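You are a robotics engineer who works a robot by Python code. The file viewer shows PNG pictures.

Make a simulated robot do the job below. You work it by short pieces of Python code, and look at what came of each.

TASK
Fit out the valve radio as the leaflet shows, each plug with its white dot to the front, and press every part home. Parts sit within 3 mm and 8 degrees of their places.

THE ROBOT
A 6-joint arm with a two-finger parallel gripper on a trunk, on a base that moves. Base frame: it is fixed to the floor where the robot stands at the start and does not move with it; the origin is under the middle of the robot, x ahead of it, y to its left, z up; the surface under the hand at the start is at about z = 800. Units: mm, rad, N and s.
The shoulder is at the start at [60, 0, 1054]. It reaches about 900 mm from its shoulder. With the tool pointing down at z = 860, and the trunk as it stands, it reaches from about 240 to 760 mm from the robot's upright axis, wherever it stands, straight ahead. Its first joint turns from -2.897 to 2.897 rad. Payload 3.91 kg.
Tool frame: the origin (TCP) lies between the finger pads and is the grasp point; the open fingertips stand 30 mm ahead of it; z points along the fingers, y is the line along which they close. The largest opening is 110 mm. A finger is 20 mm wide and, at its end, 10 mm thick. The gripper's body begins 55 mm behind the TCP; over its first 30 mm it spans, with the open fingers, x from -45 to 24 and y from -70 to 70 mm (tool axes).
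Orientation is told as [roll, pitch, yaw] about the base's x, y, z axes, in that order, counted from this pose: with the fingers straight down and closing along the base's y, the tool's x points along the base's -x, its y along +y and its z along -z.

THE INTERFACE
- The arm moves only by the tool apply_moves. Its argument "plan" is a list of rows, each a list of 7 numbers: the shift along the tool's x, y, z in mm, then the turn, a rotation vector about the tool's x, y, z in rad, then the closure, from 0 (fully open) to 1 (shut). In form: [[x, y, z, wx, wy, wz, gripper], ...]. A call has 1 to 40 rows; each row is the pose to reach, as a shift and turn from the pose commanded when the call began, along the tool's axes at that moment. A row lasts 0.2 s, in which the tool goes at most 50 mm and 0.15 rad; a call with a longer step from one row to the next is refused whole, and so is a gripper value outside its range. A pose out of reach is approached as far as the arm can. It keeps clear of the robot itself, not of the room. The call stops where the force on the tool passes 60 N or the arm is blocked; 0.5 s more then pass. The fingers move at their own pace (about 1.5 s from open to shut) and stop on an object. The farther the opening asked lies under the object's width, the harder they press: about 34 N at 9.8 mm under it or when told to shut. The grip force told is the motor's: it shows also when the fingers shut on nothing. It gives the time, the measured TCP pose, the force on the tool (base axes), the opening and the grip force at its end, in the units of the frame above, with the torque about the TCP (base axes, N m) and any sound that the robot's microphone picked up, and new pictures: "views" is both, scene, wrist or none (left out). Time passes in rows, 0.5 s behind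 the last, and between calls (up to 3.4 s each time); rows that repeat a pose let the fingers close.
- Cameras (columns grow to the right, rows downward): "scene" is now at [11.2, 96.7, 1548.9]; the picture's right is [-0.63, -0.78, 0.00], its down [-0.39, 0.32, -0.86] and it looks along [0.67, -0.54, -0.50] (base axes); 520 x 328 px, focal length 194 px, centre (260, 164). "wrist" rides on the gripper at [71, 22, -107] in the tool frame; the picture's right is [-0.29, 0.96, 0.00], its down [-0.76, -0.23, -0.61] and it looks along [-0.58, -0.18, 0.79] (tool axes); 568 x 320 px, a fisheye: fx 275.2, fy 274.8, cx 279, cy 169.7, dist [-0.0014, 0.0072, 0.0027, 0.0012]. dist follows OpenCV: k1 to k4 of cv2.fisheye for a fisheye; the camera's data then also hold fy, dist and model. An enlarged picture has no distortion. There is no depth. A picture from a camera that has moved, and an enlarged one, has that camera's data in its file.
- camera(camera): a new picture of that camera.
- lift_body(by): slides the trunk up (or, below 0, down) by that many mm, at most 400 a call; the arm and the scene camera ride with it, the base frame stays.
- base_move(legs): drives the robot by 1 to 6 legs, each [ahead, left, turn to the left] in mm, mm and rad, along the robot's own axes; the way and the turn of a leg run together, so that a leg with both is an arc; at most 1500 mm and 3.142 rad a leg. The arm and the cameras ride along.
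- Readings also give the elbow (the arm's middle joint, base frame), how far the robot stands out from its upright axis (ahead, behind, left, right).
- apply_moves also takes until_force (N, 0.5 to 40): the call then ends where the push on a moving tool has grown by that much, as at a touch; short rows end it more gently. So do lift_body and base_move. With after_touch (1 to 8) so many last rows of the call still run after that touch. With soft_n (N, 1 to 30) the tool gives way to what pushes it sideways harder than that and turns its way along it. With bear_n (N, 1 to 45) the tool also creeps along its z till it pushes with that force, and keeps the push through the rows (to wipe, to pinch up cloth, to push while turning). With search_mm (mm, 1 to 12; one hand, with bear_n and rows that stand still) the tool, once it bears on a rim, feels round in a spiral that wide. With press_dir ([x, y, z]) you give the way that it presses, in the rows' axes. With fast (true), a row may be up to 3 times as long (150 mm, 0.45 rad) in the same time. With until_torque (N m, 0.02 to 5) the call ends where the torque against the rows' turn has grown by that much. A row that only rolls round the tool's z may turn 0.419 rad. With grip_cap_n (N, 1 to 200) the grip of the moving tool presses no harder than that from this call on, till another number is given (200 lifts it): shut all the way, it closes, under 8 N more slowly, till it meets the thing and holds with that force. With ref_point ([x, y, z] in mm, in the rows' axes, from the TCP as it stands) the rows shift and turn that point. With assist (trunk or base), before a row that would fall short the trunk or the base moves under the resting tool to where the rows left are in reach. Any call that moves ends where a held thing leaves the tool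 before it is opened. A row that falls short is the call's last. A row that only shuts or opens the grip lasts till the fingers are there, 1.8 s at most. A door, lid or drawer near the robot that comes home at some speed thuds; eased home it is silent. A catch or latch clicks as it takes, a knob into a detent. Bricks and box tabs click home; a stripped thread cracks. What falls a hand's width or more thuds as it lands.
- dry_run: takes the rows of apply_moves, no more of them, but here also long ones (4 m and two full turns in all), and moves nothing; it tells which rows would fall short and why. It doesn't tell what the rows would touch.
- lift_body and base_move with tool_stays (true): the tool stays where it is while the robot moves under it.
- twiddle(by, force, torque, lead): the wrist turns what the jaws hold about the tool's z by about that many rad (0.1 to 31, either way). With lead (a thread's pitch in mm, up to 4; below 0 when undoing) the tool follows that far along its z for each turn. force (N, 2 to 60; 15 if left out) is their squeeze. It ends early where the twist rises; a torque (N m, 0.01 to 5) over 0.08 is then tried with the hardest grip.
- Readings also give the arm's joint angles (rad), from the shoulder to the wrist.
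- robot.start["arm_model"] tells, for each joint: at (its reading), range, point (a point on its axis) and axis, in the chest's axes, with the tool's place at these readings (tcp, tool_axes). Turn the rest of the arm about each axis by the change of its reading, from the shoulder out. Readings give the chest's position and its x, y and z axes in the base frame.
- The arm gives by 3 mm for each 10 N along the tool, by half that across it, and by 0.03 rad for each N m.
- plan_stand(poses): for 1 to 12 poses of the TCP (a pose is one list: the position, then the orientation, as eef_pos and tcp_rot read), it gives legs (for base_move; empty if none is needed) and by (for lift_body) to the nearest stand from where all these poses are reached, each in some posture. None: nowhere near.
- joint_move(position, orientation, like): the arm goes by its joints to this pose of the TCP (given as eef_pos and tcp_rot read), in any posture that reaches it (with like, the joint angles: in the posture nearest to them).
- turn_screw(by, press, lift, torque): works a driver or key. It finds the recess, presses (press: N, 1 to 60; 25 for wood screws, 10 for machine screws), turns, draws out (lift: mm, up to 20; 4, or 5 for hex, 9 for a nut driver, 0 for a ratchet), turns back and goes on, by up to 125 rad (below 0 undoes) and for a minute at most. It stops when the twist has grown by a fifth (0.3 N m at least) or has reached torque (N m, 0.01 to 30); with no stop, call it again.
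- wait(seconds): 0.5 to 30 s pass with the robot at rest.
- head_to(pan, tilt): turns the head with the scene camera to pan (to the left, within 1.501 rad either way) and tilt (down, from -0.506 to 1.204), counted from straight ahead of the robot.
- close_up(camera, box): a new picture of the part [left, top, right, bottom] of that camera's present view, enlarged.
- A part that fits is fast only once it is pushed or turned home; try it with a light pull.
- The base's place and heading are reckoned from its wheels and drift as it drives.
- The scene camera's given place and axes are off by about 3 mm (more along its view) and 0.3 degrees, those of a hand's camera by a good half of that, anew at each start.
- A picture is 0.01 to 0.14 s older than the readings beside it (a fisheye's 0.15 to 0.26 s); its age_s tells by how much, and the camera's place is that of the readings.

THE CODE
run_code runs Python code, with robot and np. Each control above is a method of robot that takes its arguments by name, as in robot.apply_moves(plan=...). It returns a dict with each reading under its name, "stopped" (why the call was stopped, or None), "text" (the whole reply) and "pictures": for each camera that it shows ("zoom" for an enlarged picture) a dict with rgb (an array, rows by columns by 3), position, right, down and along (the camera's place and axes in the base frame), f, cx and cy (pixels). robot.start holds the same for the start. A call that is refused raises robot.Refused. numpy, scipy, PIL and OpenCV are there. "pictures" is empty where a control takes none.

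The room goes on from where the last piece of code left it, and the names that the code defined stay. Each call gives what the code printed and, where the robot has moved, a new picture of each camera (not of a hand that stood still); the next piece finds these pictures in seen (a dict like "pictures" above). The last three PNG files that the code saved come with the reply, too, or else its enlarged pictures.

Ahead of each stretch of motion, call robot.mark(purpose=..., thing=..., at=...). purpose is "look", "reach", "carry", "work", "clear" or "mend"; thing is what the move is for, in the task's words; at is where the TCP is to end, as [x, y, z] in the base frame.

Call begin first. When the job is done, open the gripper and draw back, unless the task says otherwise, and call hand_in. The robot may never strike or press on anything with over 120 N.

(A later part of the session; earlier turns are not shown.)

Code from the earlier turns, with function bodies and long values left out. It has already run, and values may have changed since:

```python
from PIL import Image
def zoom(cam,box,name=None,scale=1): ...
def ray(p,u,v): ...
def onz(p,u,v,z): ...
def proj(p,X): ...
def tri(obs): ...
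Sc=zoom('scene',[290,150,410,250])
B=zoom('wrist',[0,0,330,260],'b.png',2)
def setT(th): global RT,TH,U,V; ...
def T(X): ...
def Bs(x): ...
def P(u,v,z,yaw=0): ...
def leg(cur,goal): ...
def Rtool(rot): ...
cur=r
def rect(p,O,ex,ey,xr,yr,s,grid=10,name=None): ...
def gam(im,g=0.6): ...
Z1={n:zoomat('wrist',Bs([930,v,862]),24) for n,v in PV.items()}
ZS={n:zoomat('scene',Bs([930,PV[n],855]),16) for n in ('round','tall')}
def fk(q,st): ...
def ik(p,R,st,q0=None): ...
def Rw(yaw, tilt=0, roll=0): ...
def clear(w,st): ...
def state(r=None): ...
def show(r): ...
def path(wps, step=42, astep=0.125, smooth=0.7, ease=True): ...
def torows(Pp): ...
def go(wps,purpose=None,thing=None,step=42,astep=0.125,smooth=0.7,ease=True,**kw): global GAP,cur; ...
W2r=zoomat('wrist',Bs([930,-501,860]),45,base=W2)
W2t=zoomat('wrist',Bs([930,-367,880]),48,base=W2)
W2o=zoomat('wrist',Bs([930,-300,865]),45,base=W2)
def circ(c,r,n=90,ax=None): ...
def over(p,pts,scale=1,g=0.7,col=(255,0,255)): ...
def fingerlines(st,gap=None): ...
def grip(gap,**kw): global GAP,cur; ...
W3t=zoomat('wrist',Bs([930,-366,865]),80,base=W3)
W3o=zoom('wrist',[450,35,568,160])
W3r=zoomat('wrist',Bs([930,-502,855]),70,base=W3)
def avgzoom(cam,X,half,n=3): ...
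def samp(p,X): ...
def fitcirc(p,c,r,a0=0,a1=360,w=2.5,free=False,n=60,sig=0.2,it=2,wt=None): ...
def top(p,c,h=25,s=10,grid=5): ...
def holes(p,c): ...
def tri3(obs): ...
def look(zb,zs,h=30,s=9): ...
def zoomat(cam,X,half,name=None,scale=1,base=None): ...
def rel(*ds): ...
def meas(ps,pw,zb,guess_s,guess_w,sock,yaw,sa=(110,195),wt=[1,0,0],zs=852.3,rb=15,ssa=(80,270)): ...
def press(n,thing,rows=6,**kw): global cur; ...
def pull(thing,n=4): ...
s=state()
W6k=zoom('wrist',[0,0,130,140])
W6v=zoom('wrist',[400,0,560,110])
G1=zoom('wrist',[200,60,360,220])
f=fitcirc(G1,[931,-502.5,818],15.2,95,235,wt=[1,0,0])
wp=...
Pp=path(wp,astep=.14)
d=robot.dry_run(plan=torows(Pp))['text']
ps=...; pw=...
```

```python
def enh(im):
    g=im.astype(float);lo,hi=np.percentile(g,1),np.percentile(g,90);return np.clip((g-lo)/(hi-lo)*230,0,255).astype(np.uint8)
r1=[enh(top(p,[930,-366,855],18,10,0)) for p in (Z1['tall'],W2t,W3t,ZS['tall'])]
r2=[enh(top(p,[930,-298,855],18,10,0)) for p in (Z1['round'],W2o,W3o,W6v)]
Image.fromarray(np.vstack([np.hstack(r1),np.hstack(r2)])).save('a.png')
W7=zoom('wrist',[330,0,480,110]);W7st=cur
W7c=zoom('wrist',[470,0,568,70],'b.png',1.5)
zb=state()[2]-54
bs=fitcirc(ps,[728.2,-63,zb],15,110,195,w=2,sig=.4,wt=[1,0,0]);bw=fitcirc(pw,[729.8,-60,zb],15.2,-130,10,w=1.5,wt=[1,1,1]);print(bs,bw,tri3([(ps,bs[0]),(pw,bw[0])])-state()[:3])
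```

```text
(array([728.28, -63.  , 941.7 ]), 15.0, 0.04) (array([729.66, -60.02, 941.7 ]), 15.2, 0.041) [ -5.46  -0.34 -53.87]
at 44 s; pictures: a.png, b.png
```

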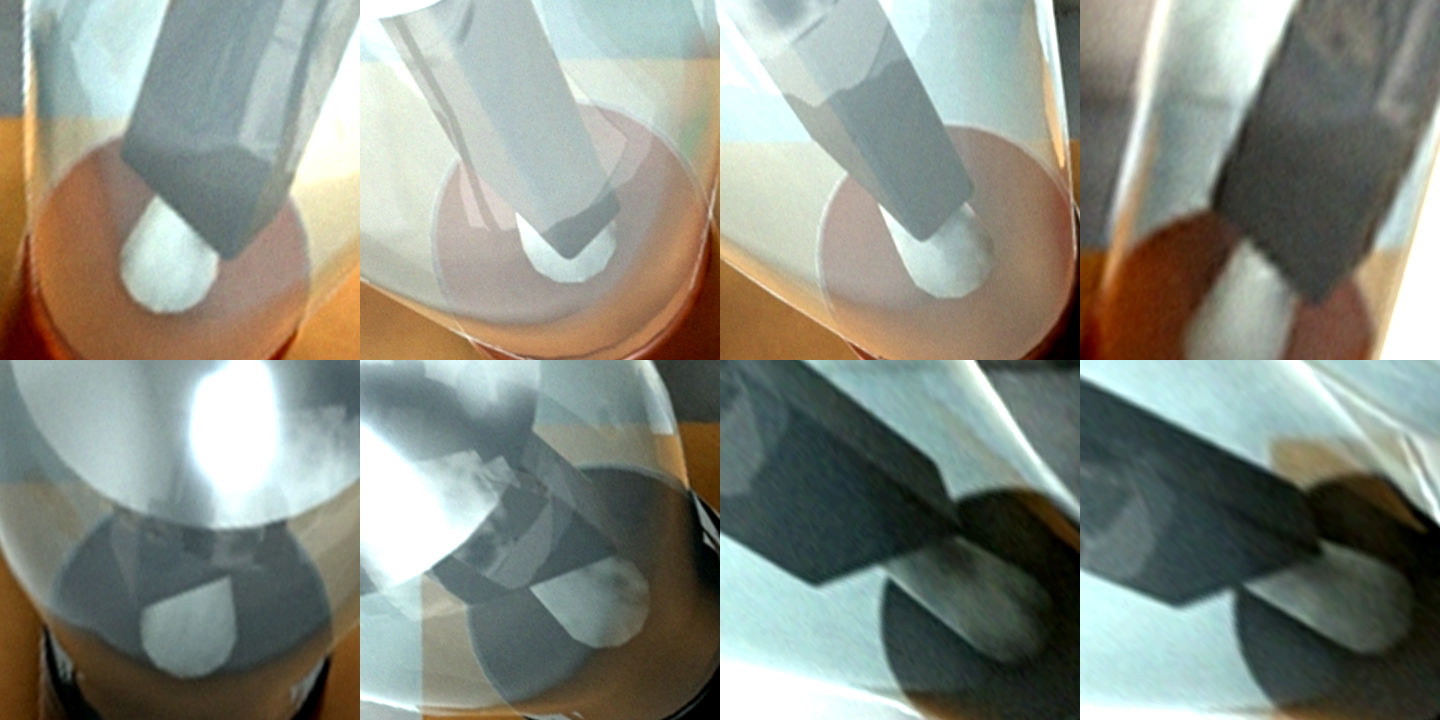

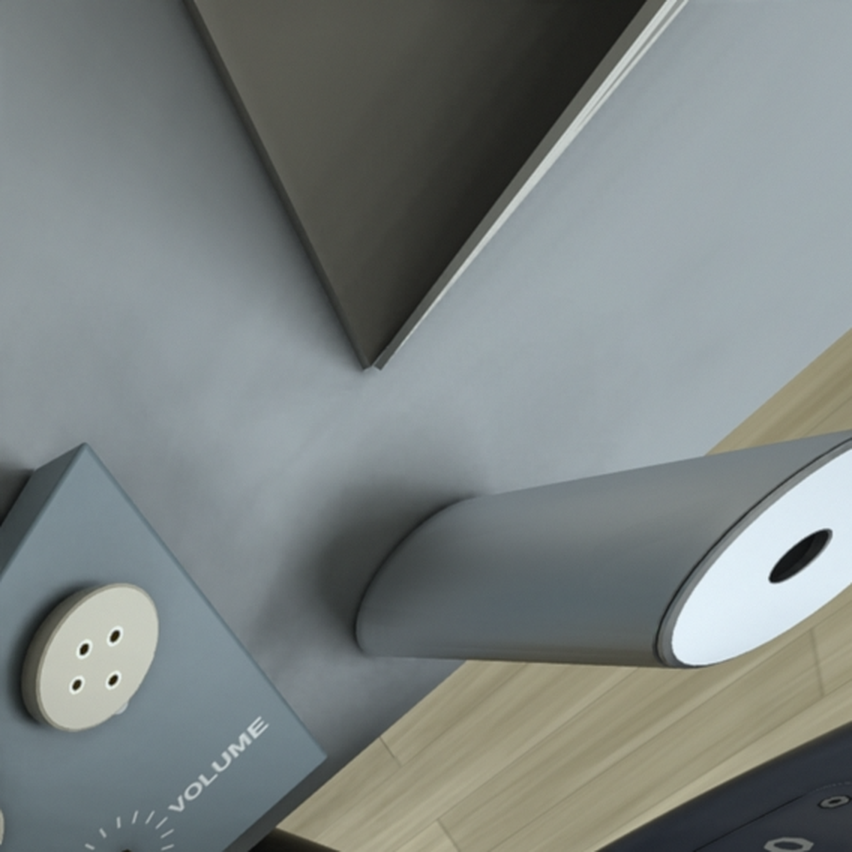

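```python
print('can top',[T(onz(W7c,800/1.5,556/1.5,z)) for z in (900,910,920)],T(tri([(W7c,800/1.5,556/1.5),(Sc,204,229),(B,83/2,685/2)])[0]))
robot.mark(purpose='carry',thing='red valve',at=cur['eef_pos'])
cur=robot.base_move(legs=[[0,-75,0]],tool_stays=True);show(cur);print(cur['robot x, y, heading'],T(cur['chest position']))
W8=zoom('wrist',[290,0,450,130]);W8st=cur
S8=avgzoom('scene',Bs([662,-120,853]),34)
for v in (-47,-119,-191):
    print(fitcirc(S8,[662,v,852.3],20.95,80,280,w=4,sig=.5,wt=[-1,-1,-1],it=4))
print(fitcirc(W8,[662,-118,852.3],21.2,-150,50,w=3,wt=[-1,-1,-1],it=3),fitcirc(W7,[662,-118,852.3],21.2,-150,50,w=3,wt=[-1,-1,-1],it=3))
Image.fromarray(np.hstack([top(S8,[662,-80,853],60,4,10),top(W8,[662,-80,853],60,4,10)])).save('a.png')
print(clear([667,-44,925,3.577,.082],cur))
```

```text
can top [array([ 530.48, -296.99,  900.  ]), array([ 543.08, -288.53,  910.  ]), array([ 555.68, -280.08,  920.  ])] [ 537.89 -292.55  904.7 ]
stopped: None | uvz [733.76 -61.79 995.7 ] yaw,tilt,roll [2.398, 0.081, 0.006] F(uvz) [-0.22 -0.03 -0.6 ] tq [ 0.01 -0.03  0.04] gap 29.9 28.3 q [-0.517, 0.703, 0.0, 1.569, 0.098, 0.902, -1.95] out 510.0
[84.9, -409.4, -0.586] [ 296.01 -292.87 1143.1 ]
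(array([661.83, -46.96, 852.3 ]), 20.95, 0.078)
(array([ 662.13, -118.83,  852.3 ]), 20.95, 0.075)
(array([ 662.47, -190.67,  852.3 ]), 20.95, 0.046)
(array([ 662.09, -117.62,  852.3 ]), 21.2, 0.043) (array([ 660.92, -117.59,  852.3 ]), 21.2, 0.046)
(array([-0.67,  0.8 ,  0.  ,  1.71,  0.03,  0.71, -2.93]), np.float64(0.0), 292)
at 46 s; pictures: scene, wrist, a.png
```

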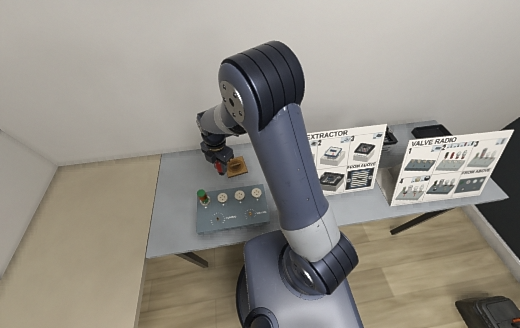

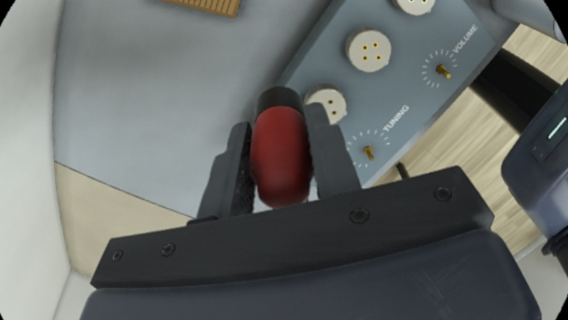

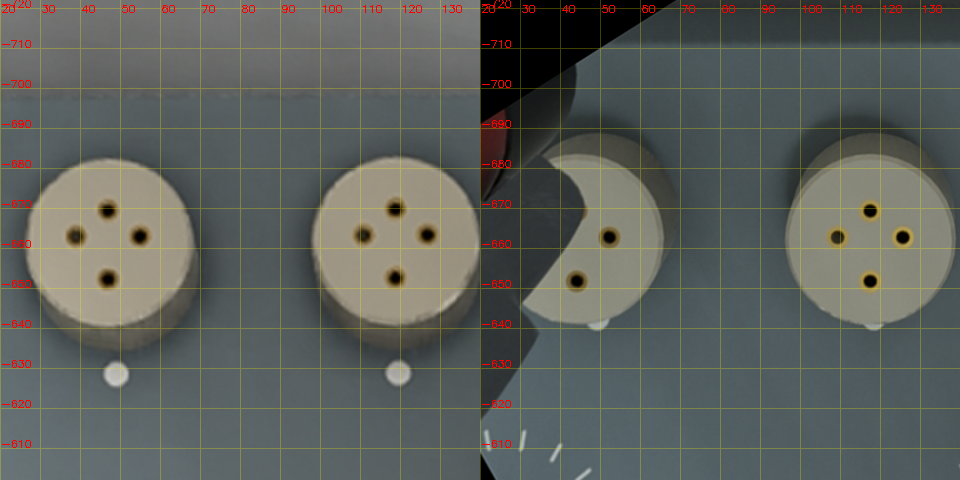

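```python
wp=[[668,-44,950,3.5,.082,0.002,0],[665.8,-43.4,925,3.577,.082,0.002,0]]
Pp=path(wp,step=30,astep=.14);d=robot.dry_run(plan=torows(Pp))['text'];print(len(Pp),d)
if d.startswith('every'):
    go(wp,'carry','red valve',step=30,astep=.14)
    ps,pw=look(state()[2]-54,853)
```

```text
11 every row is in reach
stopped: None | uvz [667.19 -45.03 925.1 ] yaw,tilt,roll [3.582, 0.085, 0.002] F(uvz) [ 0.14 -0.03 -1.2 ] tq [-0.02 -0.    0.03] gap 29.9 27.9 q [-0.667, 0.799, 0.0, 1.709, 0.028, 0.714, -2.941] out 479.0
  > joints allow a turn about the tool's z of: [5.934, 0.0]
at 50 s; pictures: scene, wrist, a.png
```

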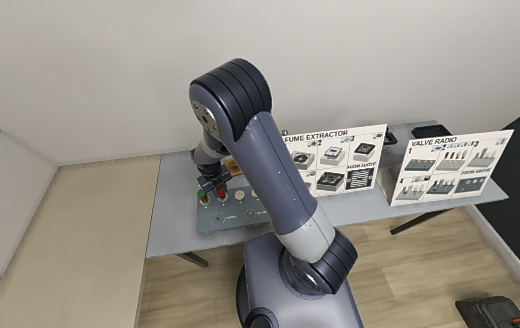

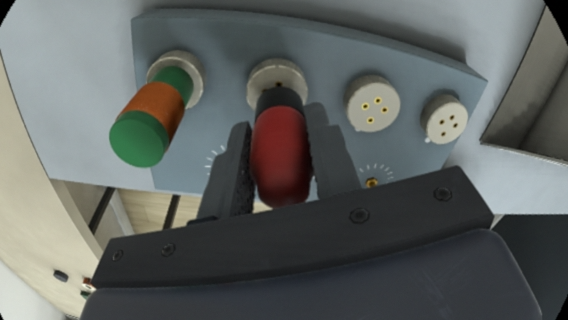

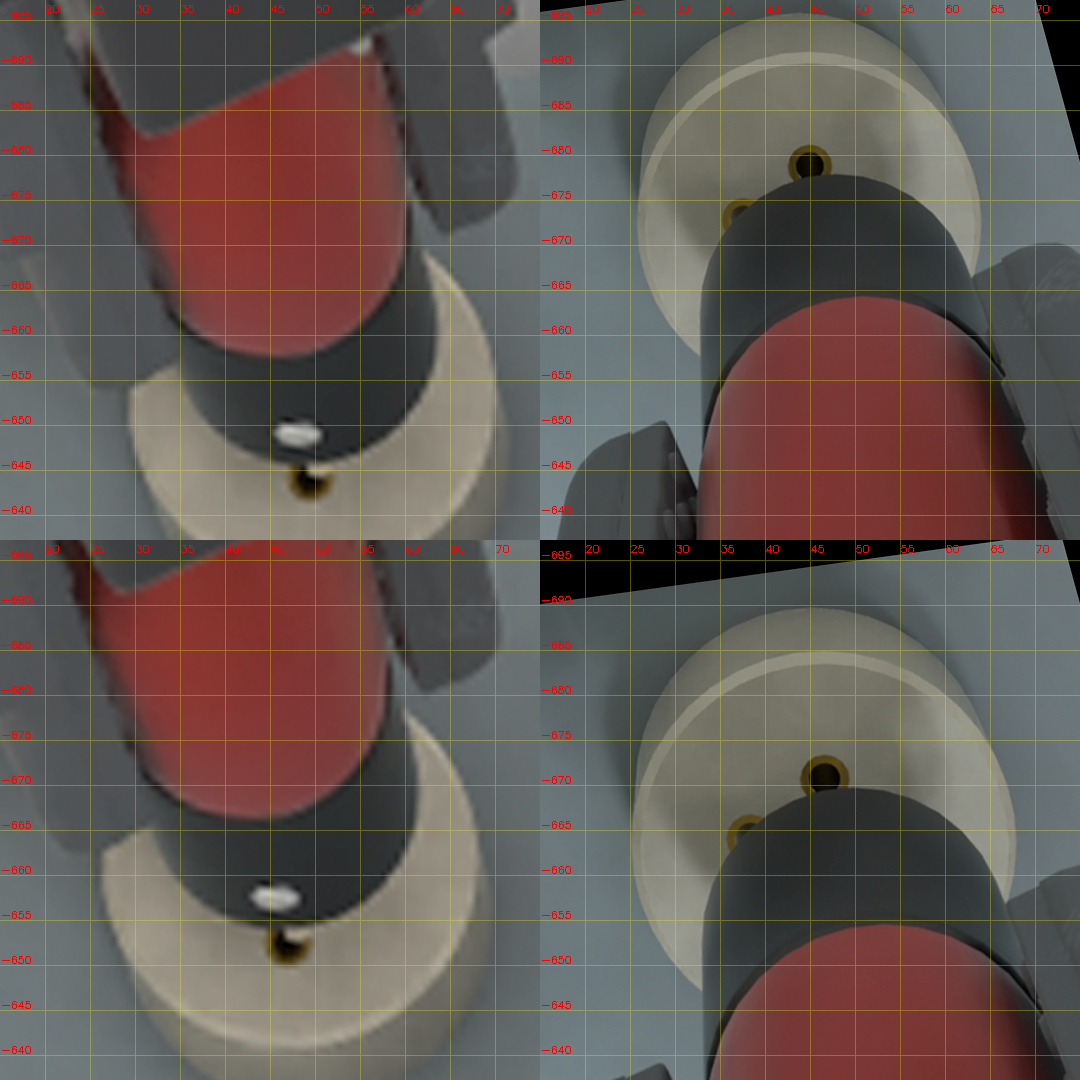

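```python
def dotang(p,c,r,a0=180,da=30):
    a=np.radians(np.arange(a0-da,a0+da,0.25));h=np.arange(2.5,12,0.1);A,H=np.meshgrid(a,h)
    X=np.array(c)+np.stack([r*np.cos(A),r*np.sin(A),H],-1);I=samp(p,Bs(X))[...,2]
    w=np.clip(I-(np.median(I)+I.max())/2,0,None)
    from scipy.ndimage import label
    L,n=label(w>0);k=L[np.unravel_index((I*(H>4.5)).argmax(),I.shape)];w=w*(L==k)
    return round(float(np.degrees((A*w).sum()/w.sum())),1),round(float((H*w).sum()/w.sum()),1)
zb=state()[2]-54
d=meas(ps,pw,zb,(660.5,-48.8),(662.6,-48),(662.5,-46.5),state()[3],sa=(140,270),wt=[1,1,1],ssa=(100,290))
f=fitcirc(ps,[660.5,-48.8,zb],15,135,275,sig=.4,wt=[1,1,1],free=True);print(f,dotang(ps,f[0],f[1]+.1))
W9=zoom('wrist',[330,60,490,200]);W9st=cur
```

```text
(array([660.61, -48.73, 871.1 ]), 15.0, 0.041) (array([662.67, -47.96, 871.1 ]), 15.19, 0.035)
(array([662.02, -47.03, 852.3 ]), 20.95, 0.041) (array([663.18, -46.57, 852.3 ]), 21.45, 0.005)
base [661.59 -48.35 869.07] socket [662.61 -46.8  851.07] to go [  1.02   1.55 -18.  ]
(array([660.42, -48.82, 871.1 ]), 14.82, 0.054) (180.8, 7.5)
at 50 s; pictures: b.png
```

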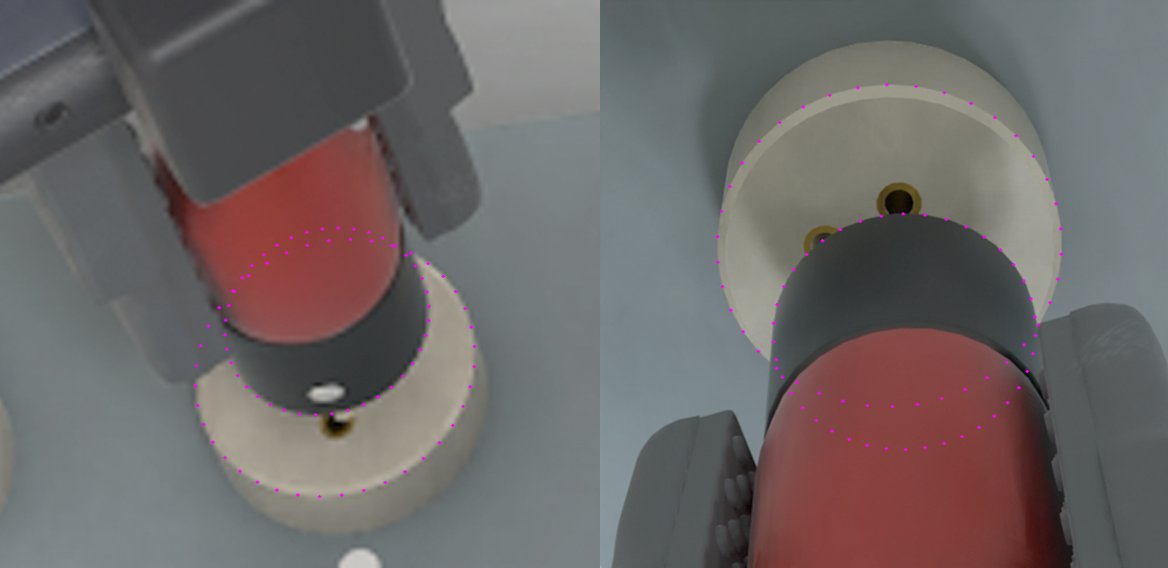

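```python
zseat=state()[2]+d[2]+0.9
go(rel([d[0],d[1],-2,-.014],[d[0],d[1],-17,-.014]),'carry','red valve',step=1.8,until_force=5)
print('above seat',state()[2]-zseat)
ps,pw=look(state()[2]-54,853)
d=meas(ps,pw,state()[2]-54,(661.5,-47.2),(663.6,-46.5),(662.5,-46.5),state()[3],sa=(140,270),wt=[1,1,1],ssa=(110,290))
```

```text
stopped: stopped in row 9: the force on the tool changed by as much as was asked; the commanded pose now lies on the row's line, as far along as the tool got | uvz [668.39 -43.76 914.9 ] yaw,tilt,roll [3.564, 0.089, 0.001] F(uvz) [-1.49  0.46 -3.6 ] tq [ 0.08  0.05 -0.01] gap 29.9 28.5 q [-0.667, 0.827, 0.0, 1.698, 0.031, 0.702, -2.927] out 481.0
  > joints allow a turn about the tool's z of: [5.934, 0.0]
  > stopped in row 9: the force on the tool changed by as much as was asked; the commanded pose now lies on the row's line, as far along as the tool got
above seat 6.9019798690973175
(array([662.  , -47.03, 860.9 ]), 15.0, 0.075) (array([664.07, -46.62, 860.9 ]), 15.19, 0.038)
(array([662.09, -47.11, 852.3 ]), 20.95, 0.042) (array([663.49, -46.73, 852.3 ]), 21.6, 0.026)
base [662.94 -46.78 858.89] socket [662.73 -46.88 850.88] to go [-0.21 -0.1  -8.02]
at 52 s; pictures: scene, wrist, a.png, b.png
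```

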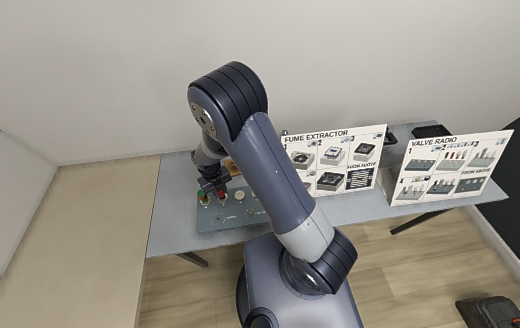

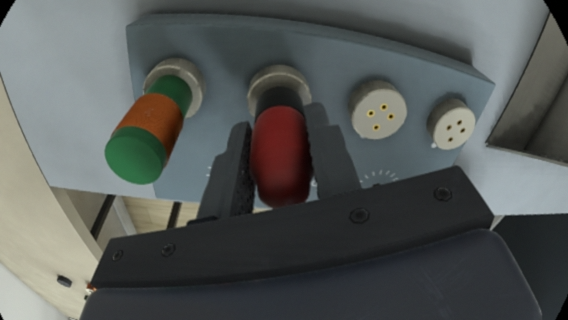

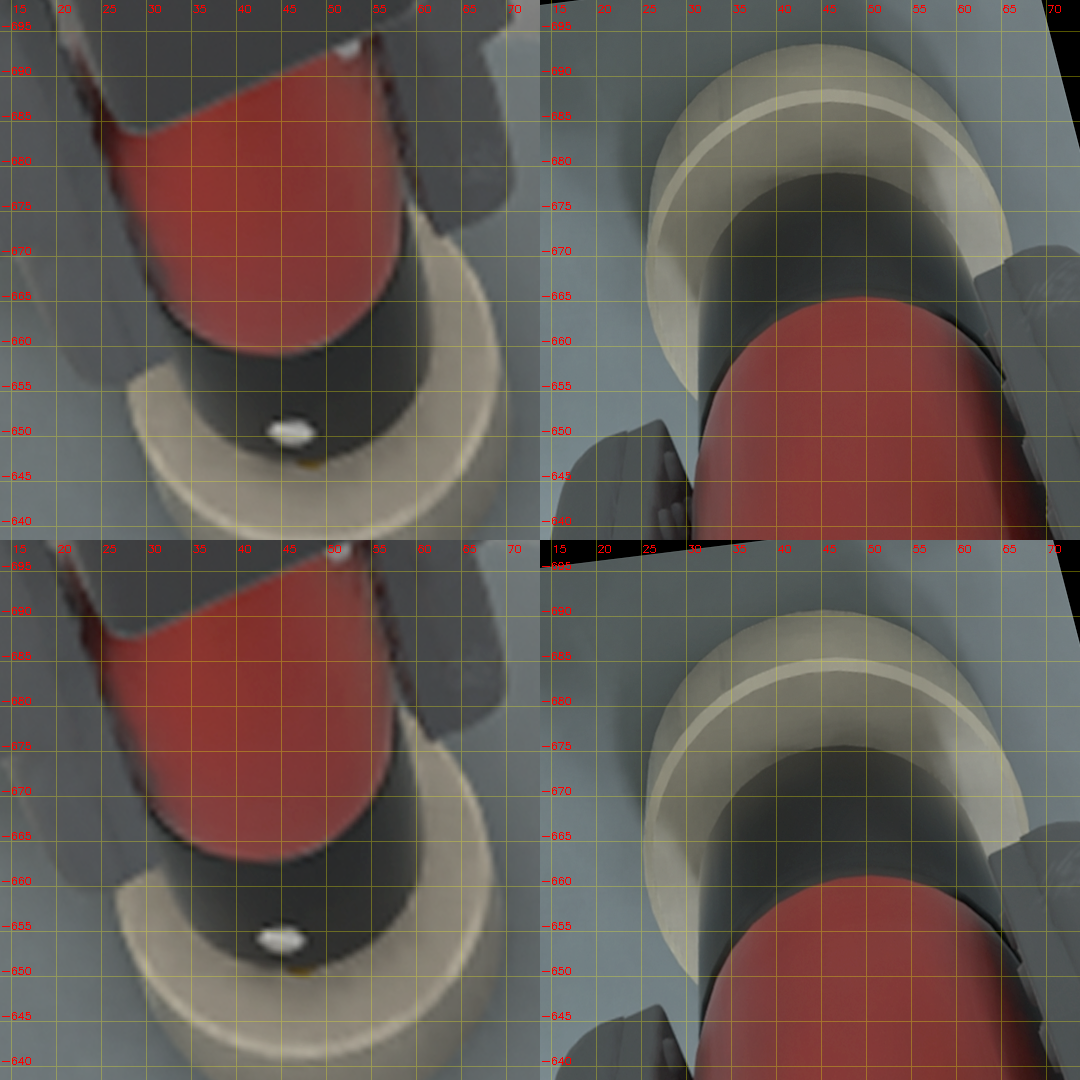

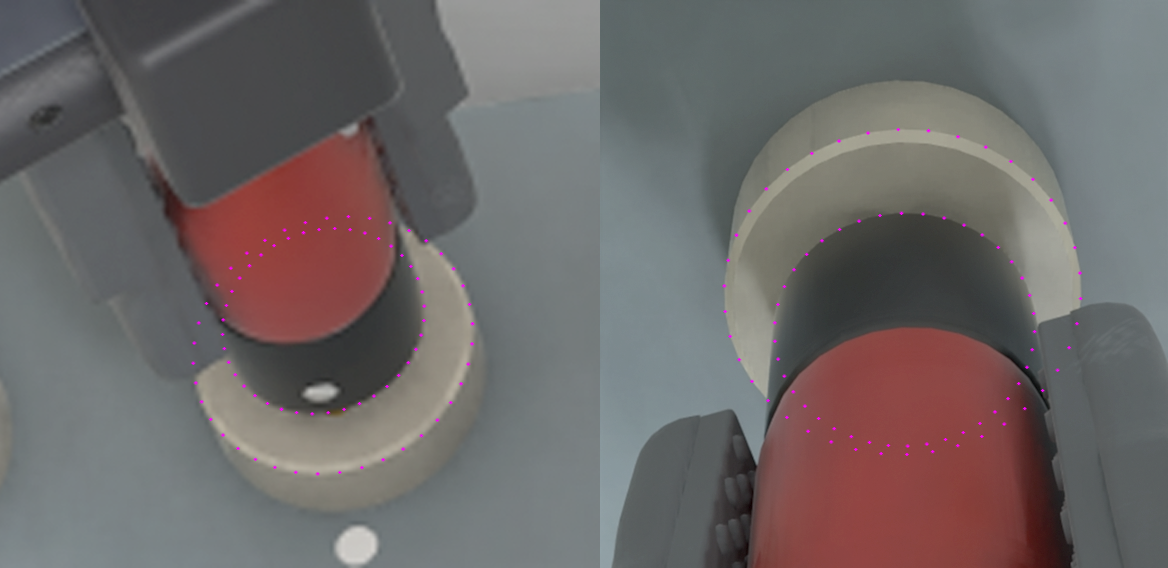

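```python
press(25,'red valve',dz=7)
if 'snap' in cur['text']:
    pull('red valve',4.5)
ps,pw=look(state()[2]-54,853)
d=meas(ps,pw,state()[2]-54,(662,-47.2),(663.6,-46.5),(662.5,-46.5),state()[3],sa=(140,270),wt=[1,1,1],ssa=(120,290))
```

```text
stopped: None | uvz [667.14 -43.5  907.3 ] yaw,tilt,roll [3.564, 0.087, 0.001] F(uvz) [-4.01 -1.91 23.1 ] tq [-0.07  0.12  0.05] gap 29.9 27.6 q [-0.667, 0.85, 0.0, 1.693, 0.031, 0.684, -2.927] out 480.0
  > mean force: [-2.42, 0.75, 14.08]
  > joints allow a turn about the tool's z of: [5.934, 0.0]
  > heard: snap
stopped: None | uvz [667.23 -43.45 907.3 ] yaw,tilt,roll [3.564, 0.089, 0.001] F(uvz) [-1.97 -0.1  -8.1 ] tq [ 0.02 -0.01  0.  ] gap 29.9 28.2 q [-0.667, 0.845, 0.0, 1.698, 0.031, 0.684, -2.927] out 480.0
  > joints allow a turn about the tool's z of: [5.934, 0.0]
rose 0.0
(array([662.21, -46.91, 853.3 ]), 15.0, 0.048) (array([664.55, -46.19, 853.3 ]), 15.19, 0.039)
(array([662.07, -47.03, 852.3 ]), 20.95, 0.041) (array([664.48, -46.23, 852.3 ]), 21.35, 0.028)
base [663.29 -46.52 851.  ] socket [663.19 -46.59 849.91] to go [-0.1  -0.08 -1.09]
at 55 s; pictures: scene, wrist, a.png, b.png
```

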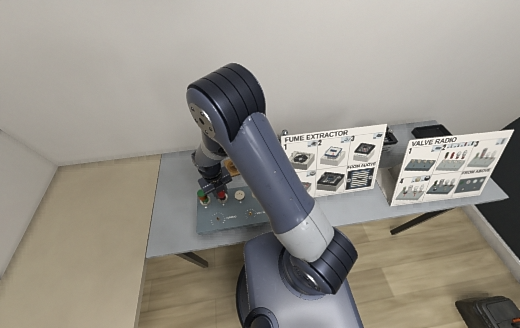

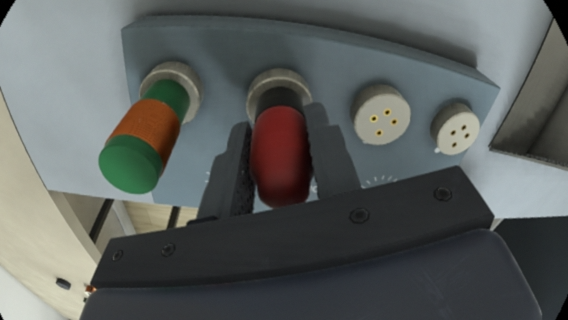

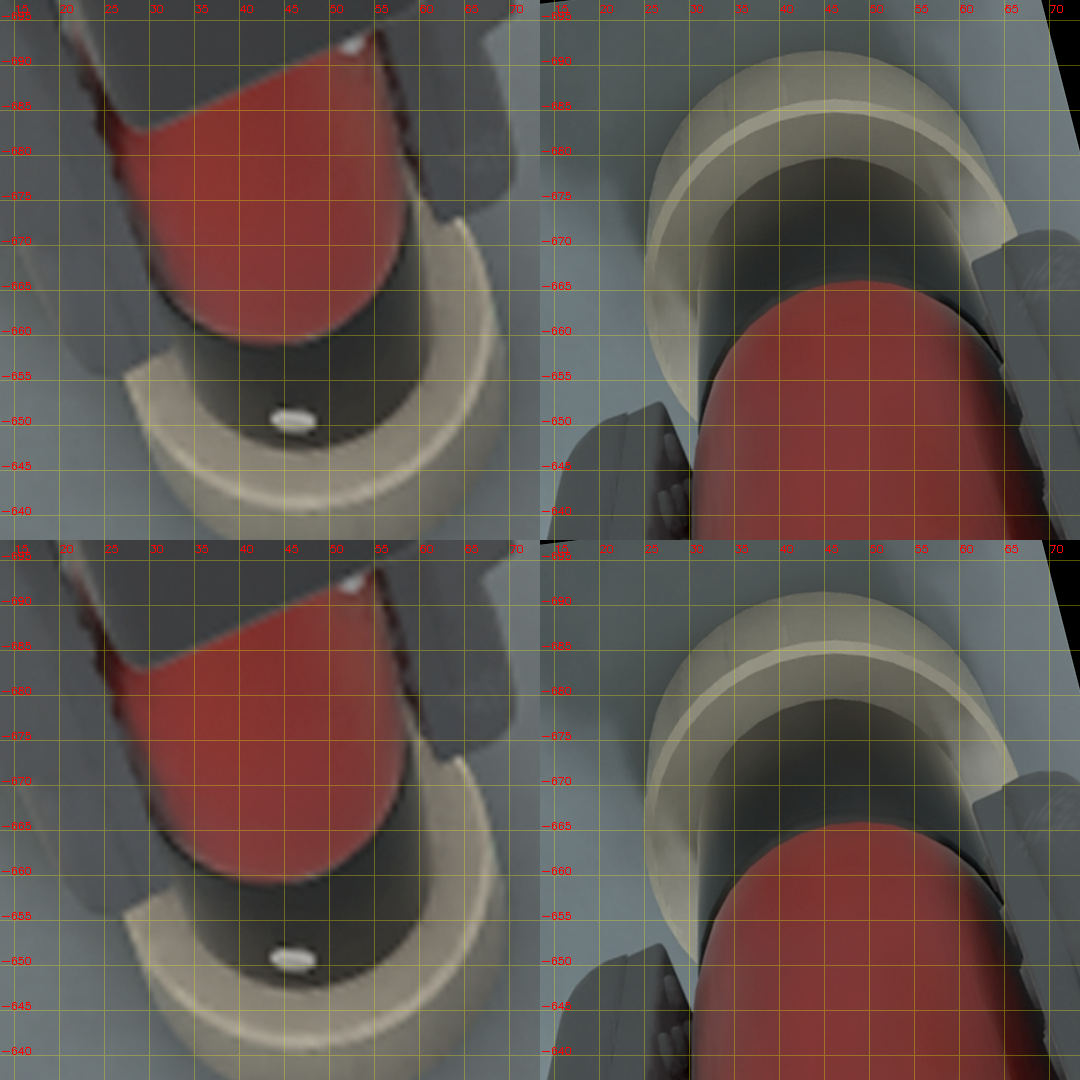

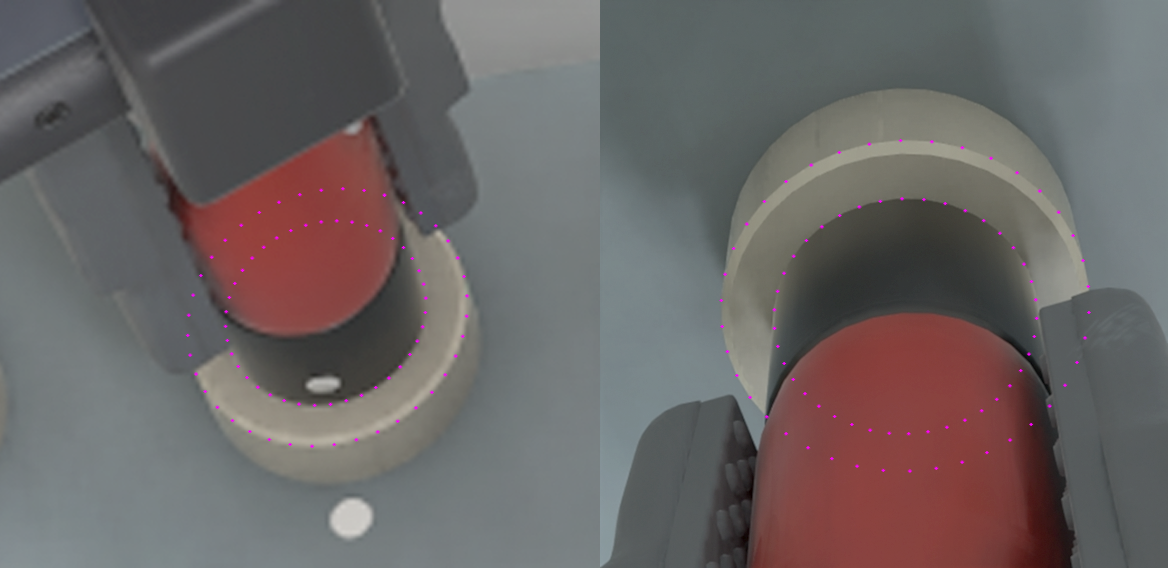

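```python
def pull(thing,n=4):
    z0=state()[2];F=T(cur['ft_force']);go(rel([0,0,(F[2]+n)*0.38]),'work',thing,step=4);print('rose',state()[2]-z0)
s=state()
robot.mark(purpose='clear',thing='red valve',at=[float(x) for x in Bs([s[0],s[1],990])])
grip(46)
go(rel([2,1,82]),step=35)
wp=[[840,-160,1035,0.9,.08,0,58],[900,-280,1030,0.1,.08,0,58],[922,-360,1015,0,.08,0,58],[926,-366,980,0,.08,0,58]]
Pp=path(wp,astep=.14);d=robot.dry_run(plan=torows(Pp))['text'];print(len(Pp),d)
if d.startswith('every'):
    go(wp,'reach','tall glass valve',astep=.14)
    W10=avgzoom('wrist',Bs([931,-366,875]),55,2);W10st=cur
    f=fitcirc(W10,[930,-366,818],15.2,95,235,wt=[0,1,0]);print(f)
    prof=((818,15.2),(842,15.2),(885,23),(900,15),(917,15),(927,5))
    Image.fromarray(np.hstack([over(W10,[circ(Bs([*f[0][:2],z]),r_,50) for z,r_ in prof],1.5),over(W6v,[circ(Bs([930,-366,z]),r_,40) for z,r_ in prof]+[circ(Bs([929.5,-297.5,z]),r_,40) for z,r_ in ((818,15),(876,22.5),(898,5))],1.5)])).save('a.png')
    zoomat('scene',Bs([930,-340,900]),30,'b.png',2)
```

```text
stopped: None | uvz [667.42 -43.2  907.3 ] yaw,tilt,roll [3.564, 0.089, 0.001] F(uvz) [-0.97  0.56  0.  ] tq [ 0.02 -0.01 -0.02] gap 45.7 0.1 q [-0.668, 0.846, 0.0, 1.695, 0.031, 0.686, -2.927] out 481.0
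  > mean force: [-0.48, 0.47, -0.44]
  > joints allow a turn about the tool's z of: [5.934, 0.0]
stopped: None | uvz [669.76 -42.75 990.7 ] yaw,tilt,roll [3.564, 0.089, 0.001] F(uvz) [-0.94  0.34  0.1 ] tq [0.03 0.01 0.05] gap 45.7 0.1 q [-0.665, 0.653, 0.0, 1.682, 0.024, 0.894, -2.92] out 482.0
  > joints allow a turn about the tool's z of: [5.934, 0.0]
30 every row is in reach
stopped: None | uvz [ 926.54 -364.43  981.5 ] yaw,tilt,roll [0.001, 0.084, 0.004] F(uvz) [-0.61  0.2   0.3 ] tq [-0.01 -0.01  0.01] gap 57.7 0.0 q [0.126, 0.955, 0.0, 1.129, 0.017, 0.972, -0.14] out 672.0
  > joints allow a turn about the tool's z of: [3.142, -2.793]
(array([ 930.03, -362.47,  818.  ]), 15.2, 0.042)
at 65 s; pictures: scene, wrist, a.png, b.png
```

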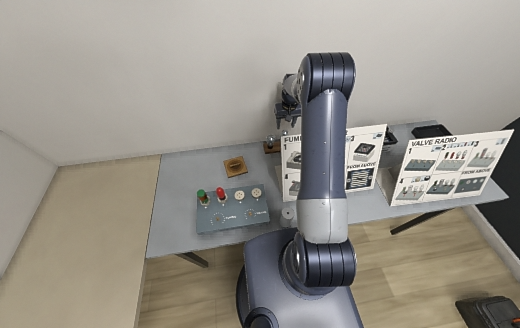

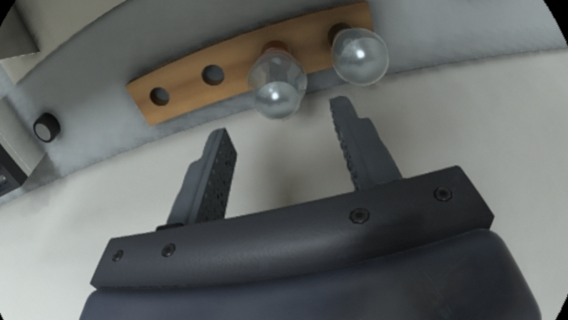

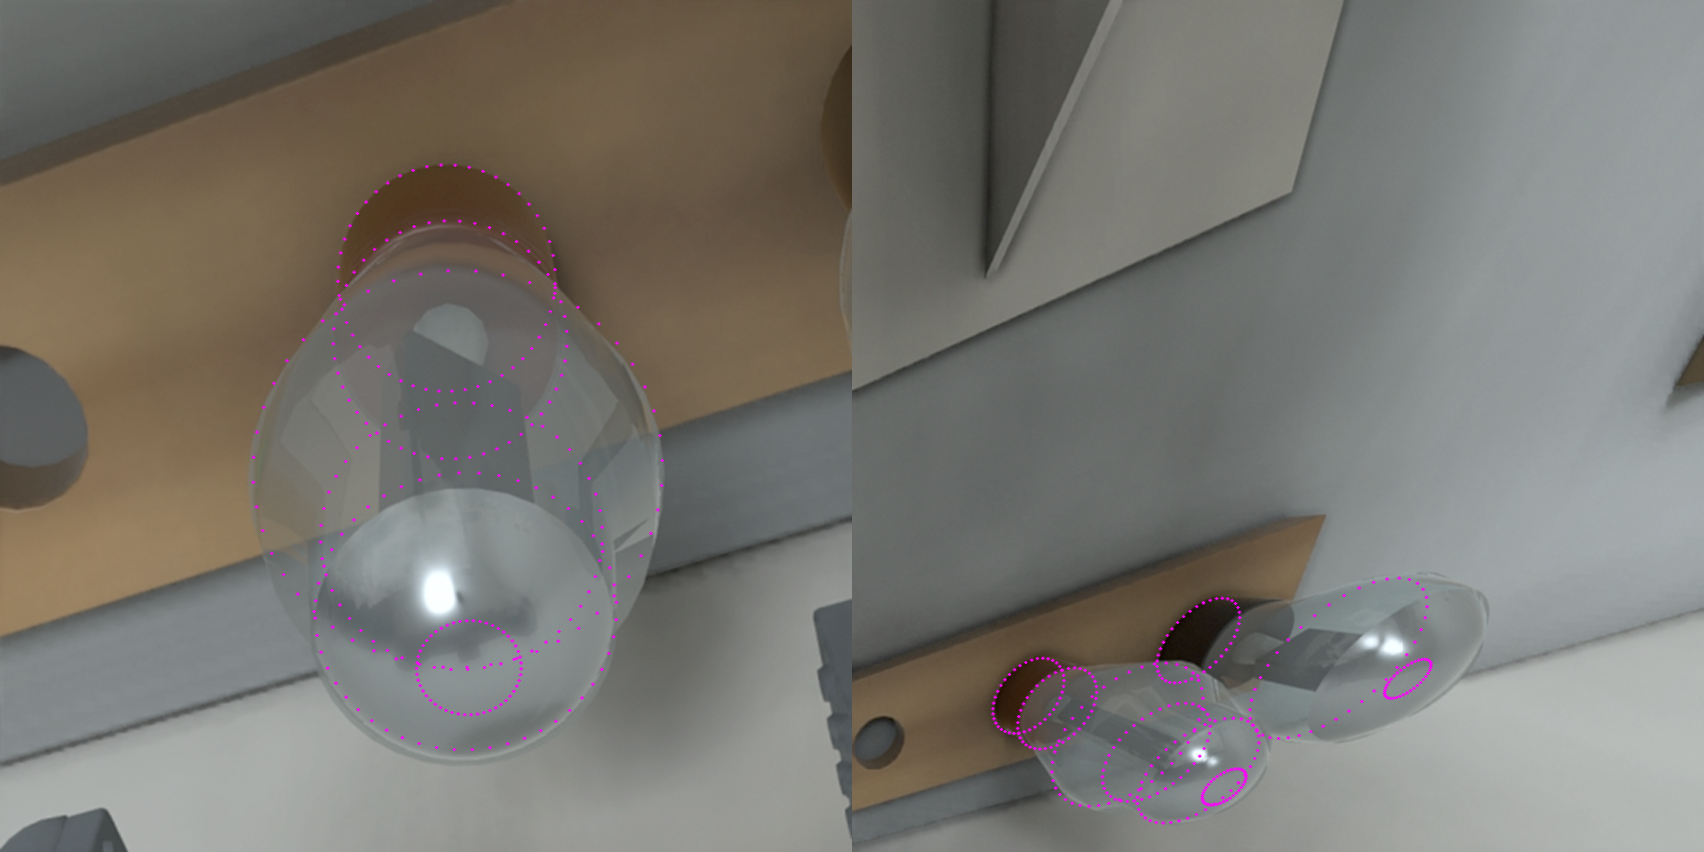

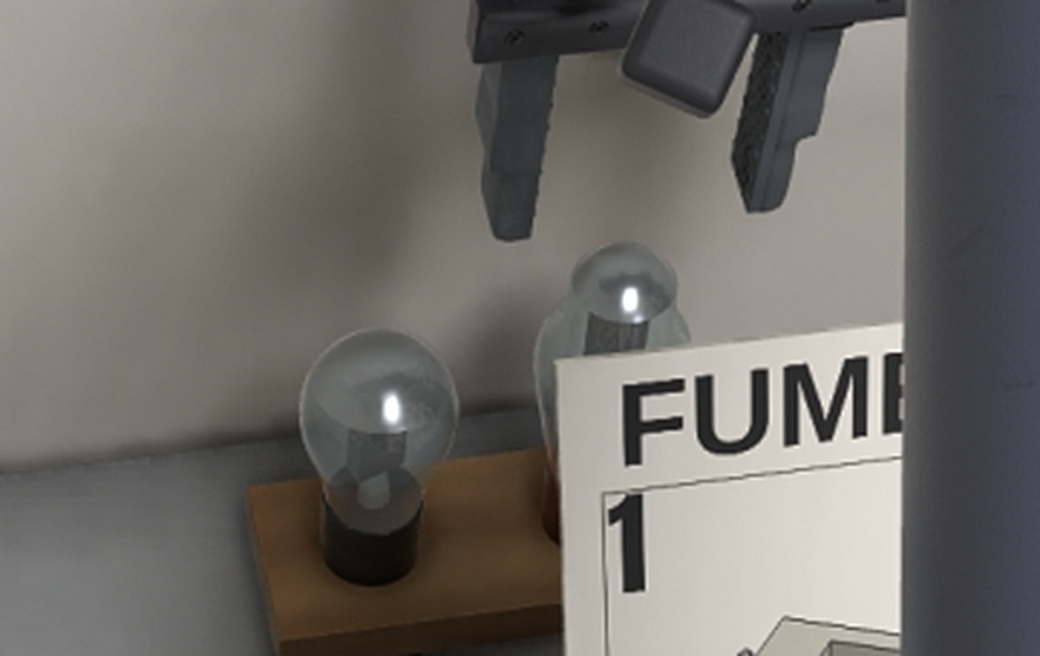

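```python
W10o=avgzoom('wrist',Bs([930,-294,860]),45,2)
print('round',fitcirc(W10o,[929.5,-294,818],15.2,140,280,wt=[1,0,0]))
go([[928.5,-363.4,950,0,.082,0.002,58],[928.5,-363.4,902,0,.082,0.002,58]],'reach','tall glass valve',step=28)
G1=zoom('wrist',[190,50,370,230]);f=fitcirc(G1,[930,-362.5,818],15.2,110,215,wt=[0,1,0]);print(f,f[0]-state()[:3])
if abs(f[0][1]-0.7-state()[1])<1.6 and np.linalg.norm(cur['ft_force'])<3:
    grip(0,grip_cap_n=28)
    G2=zoom('wrist',[190,50,370,230]);G2st=cur
    go(rel([0,0,28]),'carry','tall glass valve',step=14)
    G3=zoom('wrist',[190,50,370,230]);G3st=cur
    Image.fromarray(np.hstack([gam(G1['rgb']),gam(G2['rgb']),gam(G3['rgb'])])).save('a.png')
```

```text
round (array([ 929.4 , -294.15,  818.  ]), 15.2, 0.026)
stopped: None | uvz [ 928.34 -364.81  901.5 ] yaw,tilt,roll [0.001, 0.084, 0.004] F(uvz) [ 0.86 -0.03 -1.1 ] tq [-0.01  0.    0.01] gap 57.7 0.1 q [0.126, 1.101, 0.0, 1.122, 0.021, 0.834, -0.141] out 674.0
  > joints allow a turn about the tool's z of: [3.142, -2.793]
(array([ 929.37, -365.17,  818.  ]), 15.2, 0.042) [  1.03  -0.36 -83.5 ]
stopped: None | uvz [ 928.37 -365.03  901.2 ] yaw,tilt,roll [-0.001, 0.08, 0.004] F(uvz) [0.25 0.52 0.3 ] tq [ 0.01 -0.01 -0.01] gap 44.3 25.8 q [0.124, 1.103, 0.0, 1.121, 0.019, 0.838, -0.14] out 674.0
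  > mean force: [-0.01, 0.1, 0.14]
  > joints allow a turn about the tool's z of: [3.142, -2.793]
stopped: None | uvz [ 927.14 -362.97  929.8 ] yaw,tilt,roll [-0.001, 0.08, 0.004] F(uvz) [-0.73 -0.72 -0.4 ] tq [ 0.01 -0.01  0.02] gap 44.3 26.0 q [0.124, 1.049, 0.0, 1.126, 0.017, 0.887, -0.138] out 674.0
  > joints allow a turn about the tool's z of: [3.142, -2.793]
at 68 s; pictures: scene, wrist, a.png
```

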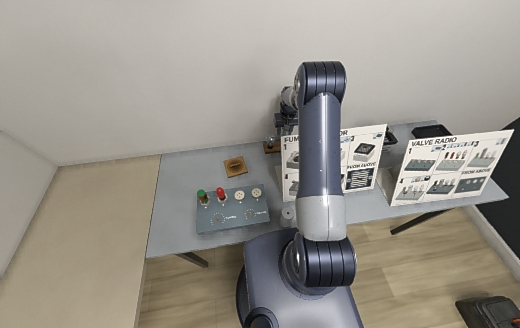

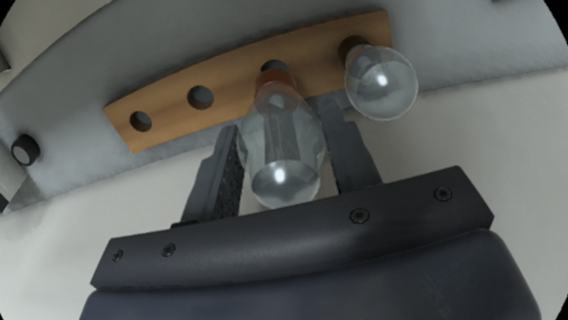

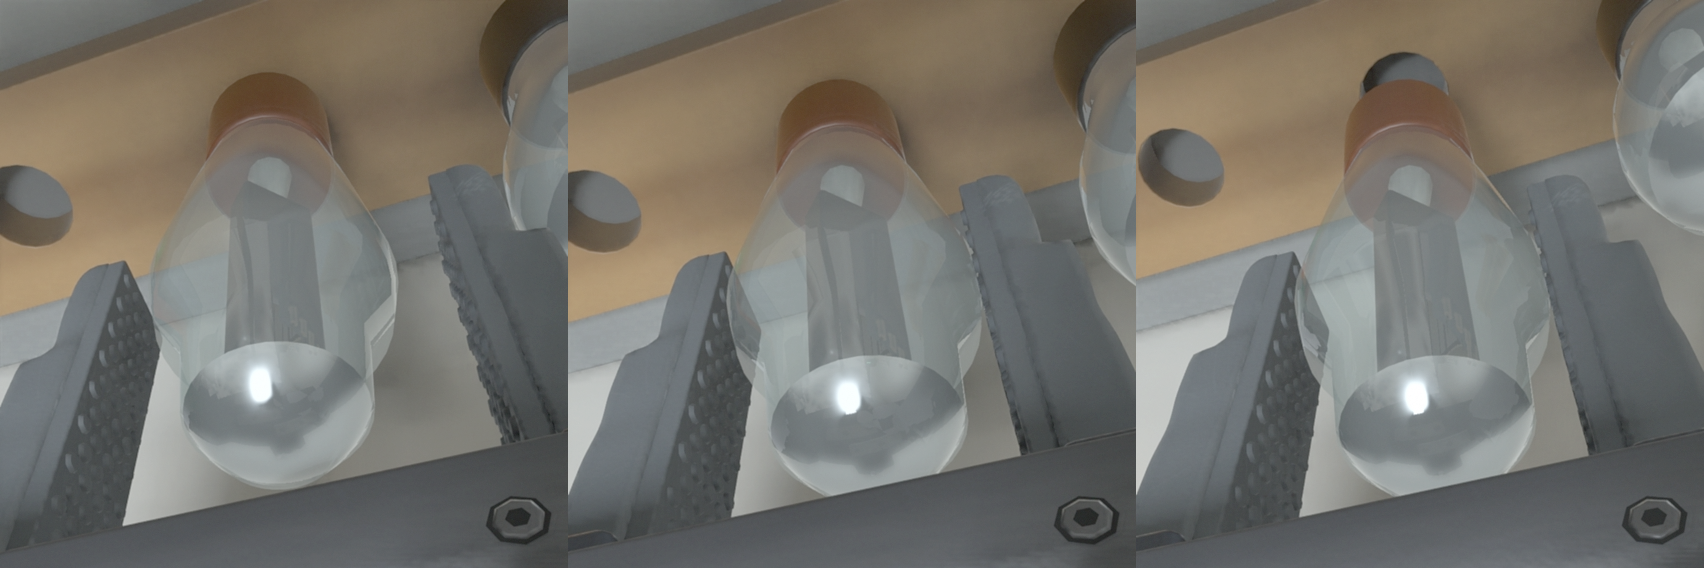

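```python
def axisfit(p,dz,c0,zt,rt,wtb,wtt=[-1,-1,-1],ca=163,name=None):
    b=fitcirc(p,[c0[0],c0[1],818+dz],15.2,ca-62,ca+62,wt=wtb,w=3,it=3)
    t=fitcirc(p,[c0[0],c0[1],zt+dz],rt,ca-70,ca+70,wt=wtt,w=4,it=4)
    print(b,t,(t[0]-b[0]))
    return b[0],t[0],over(p,[circ(Bs(b[0]),15.2,40),circ(Bs(t[0]),rt,40)])
print(fitcirc(G1,[929.4,-365.2,918],14.6,93,233,wt=[-1,-1,-1],free=True,w=3,it=3))
b1,t1,i1=axisfit(G1,0,(929.4,-365.2),918,14.6,[0,1,0])
b2,t2,i2=axisfit(G2,0,(930,-364.5),918,14.6,[0,1,0])
b3,t3,i3=axisfit(G3,28.6,(929,-362.5),918,14.6,[-1,1,0.3])
Image.fromarray(np.hstack([i1,i2,i3])).save('a.png')
for p in (G1,G2,G3): print(np.round(T(p['along']),4).tolist(),np.round(T(p['right']),4).tolist())
```

```text
(array([ 930.09, -365.17,  918.  ]), 15.38, 0.141)
(array([ 929.38, -365.15,  818.  ]), 15.2, 0.074) (array([ 929.27, -365.14,  918.  ]), 14.6, 0.067) [ -0.11   0.01 100.  ]
(array([ 929.31, -365.69,  818.  ]), 15.2, 0.038) (array([ 931.11, -362.71,  918.  ]), 14.6, 0.083) [  1.8    2.99 100.  ]
(array([ 930.13, -365.36,  846.6 ]), 15.2, 0.039) (array([ 932.47, -362.38,  946.6 ]), 14.6, 0.158) [  2.33   2.98 100.  ]
[0.6461, -0.1747, -0.7429] [0.2885, 0.9571, 0.0258]
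[0.6431, -0.1749, -0.7456] [0.2899, 0.9567, 0.0256]
[0.6431, -0.1737, -0.7459] [0.289, 0.957, 0.0263]
at 68 s; pictures: a.png
```

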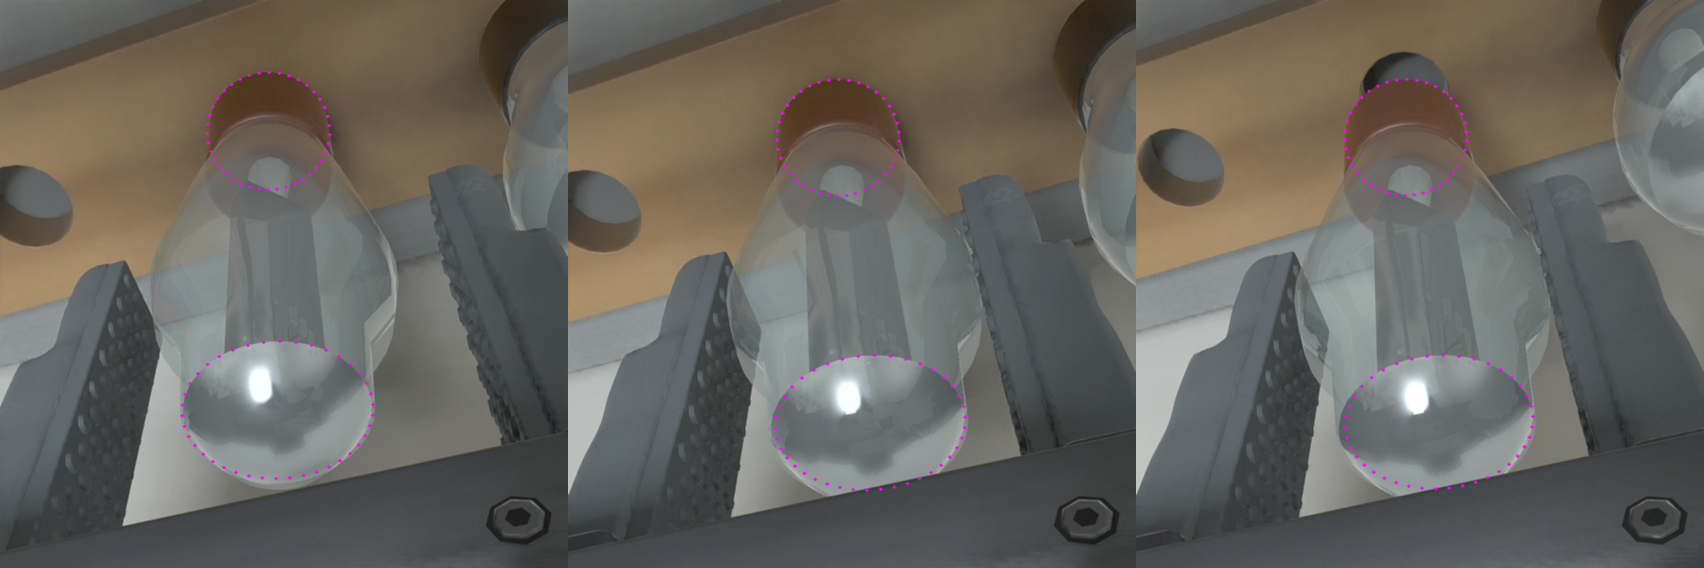

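```python
t_,r_=.098,.031
wp=[[918,-362,1045,0,t_,r_,0],[895,-250,1050,-0.1,t_,r_,0],[830,-175,1045,-0.8,t_,r_,0],[675,-184,1005,-2.25,t_,r_,0],[667.6,-185.8,958,-2.356,t_,r_,0]]
Pp=path(wp,astep=.14);d=robot.dry_run(plan=torows(Pp))['text'];print(len(Pp),d)
if d.startswith('every'):
    go(wp,'carry','tall glass valve',astep=.14)
    ps,pw=look(state()[2]-86,853)
    zoomat('scene',Bs([662,-190,910]),25,'b.png',2)
```

```text
24 every row is in reach
stopped: None | uvz [ 667.67 -186.26  958.1 ] yaw,tilt,roll [-2.351, 0.098, 0.039] F(uvz) [-0.58 -0.02  0.8 ] tq [ 0.    0.   -0.01] gap 44.3 26.1 q [-0.379, 0.611, 0.0, 1.948, -0.122, 0.661, 2.824] out 468.0
  > joints allow a turn about the tool's z of: [0.175, -5.76]
at 74 s; pictures: scene, wrist, a.png, b.png
```

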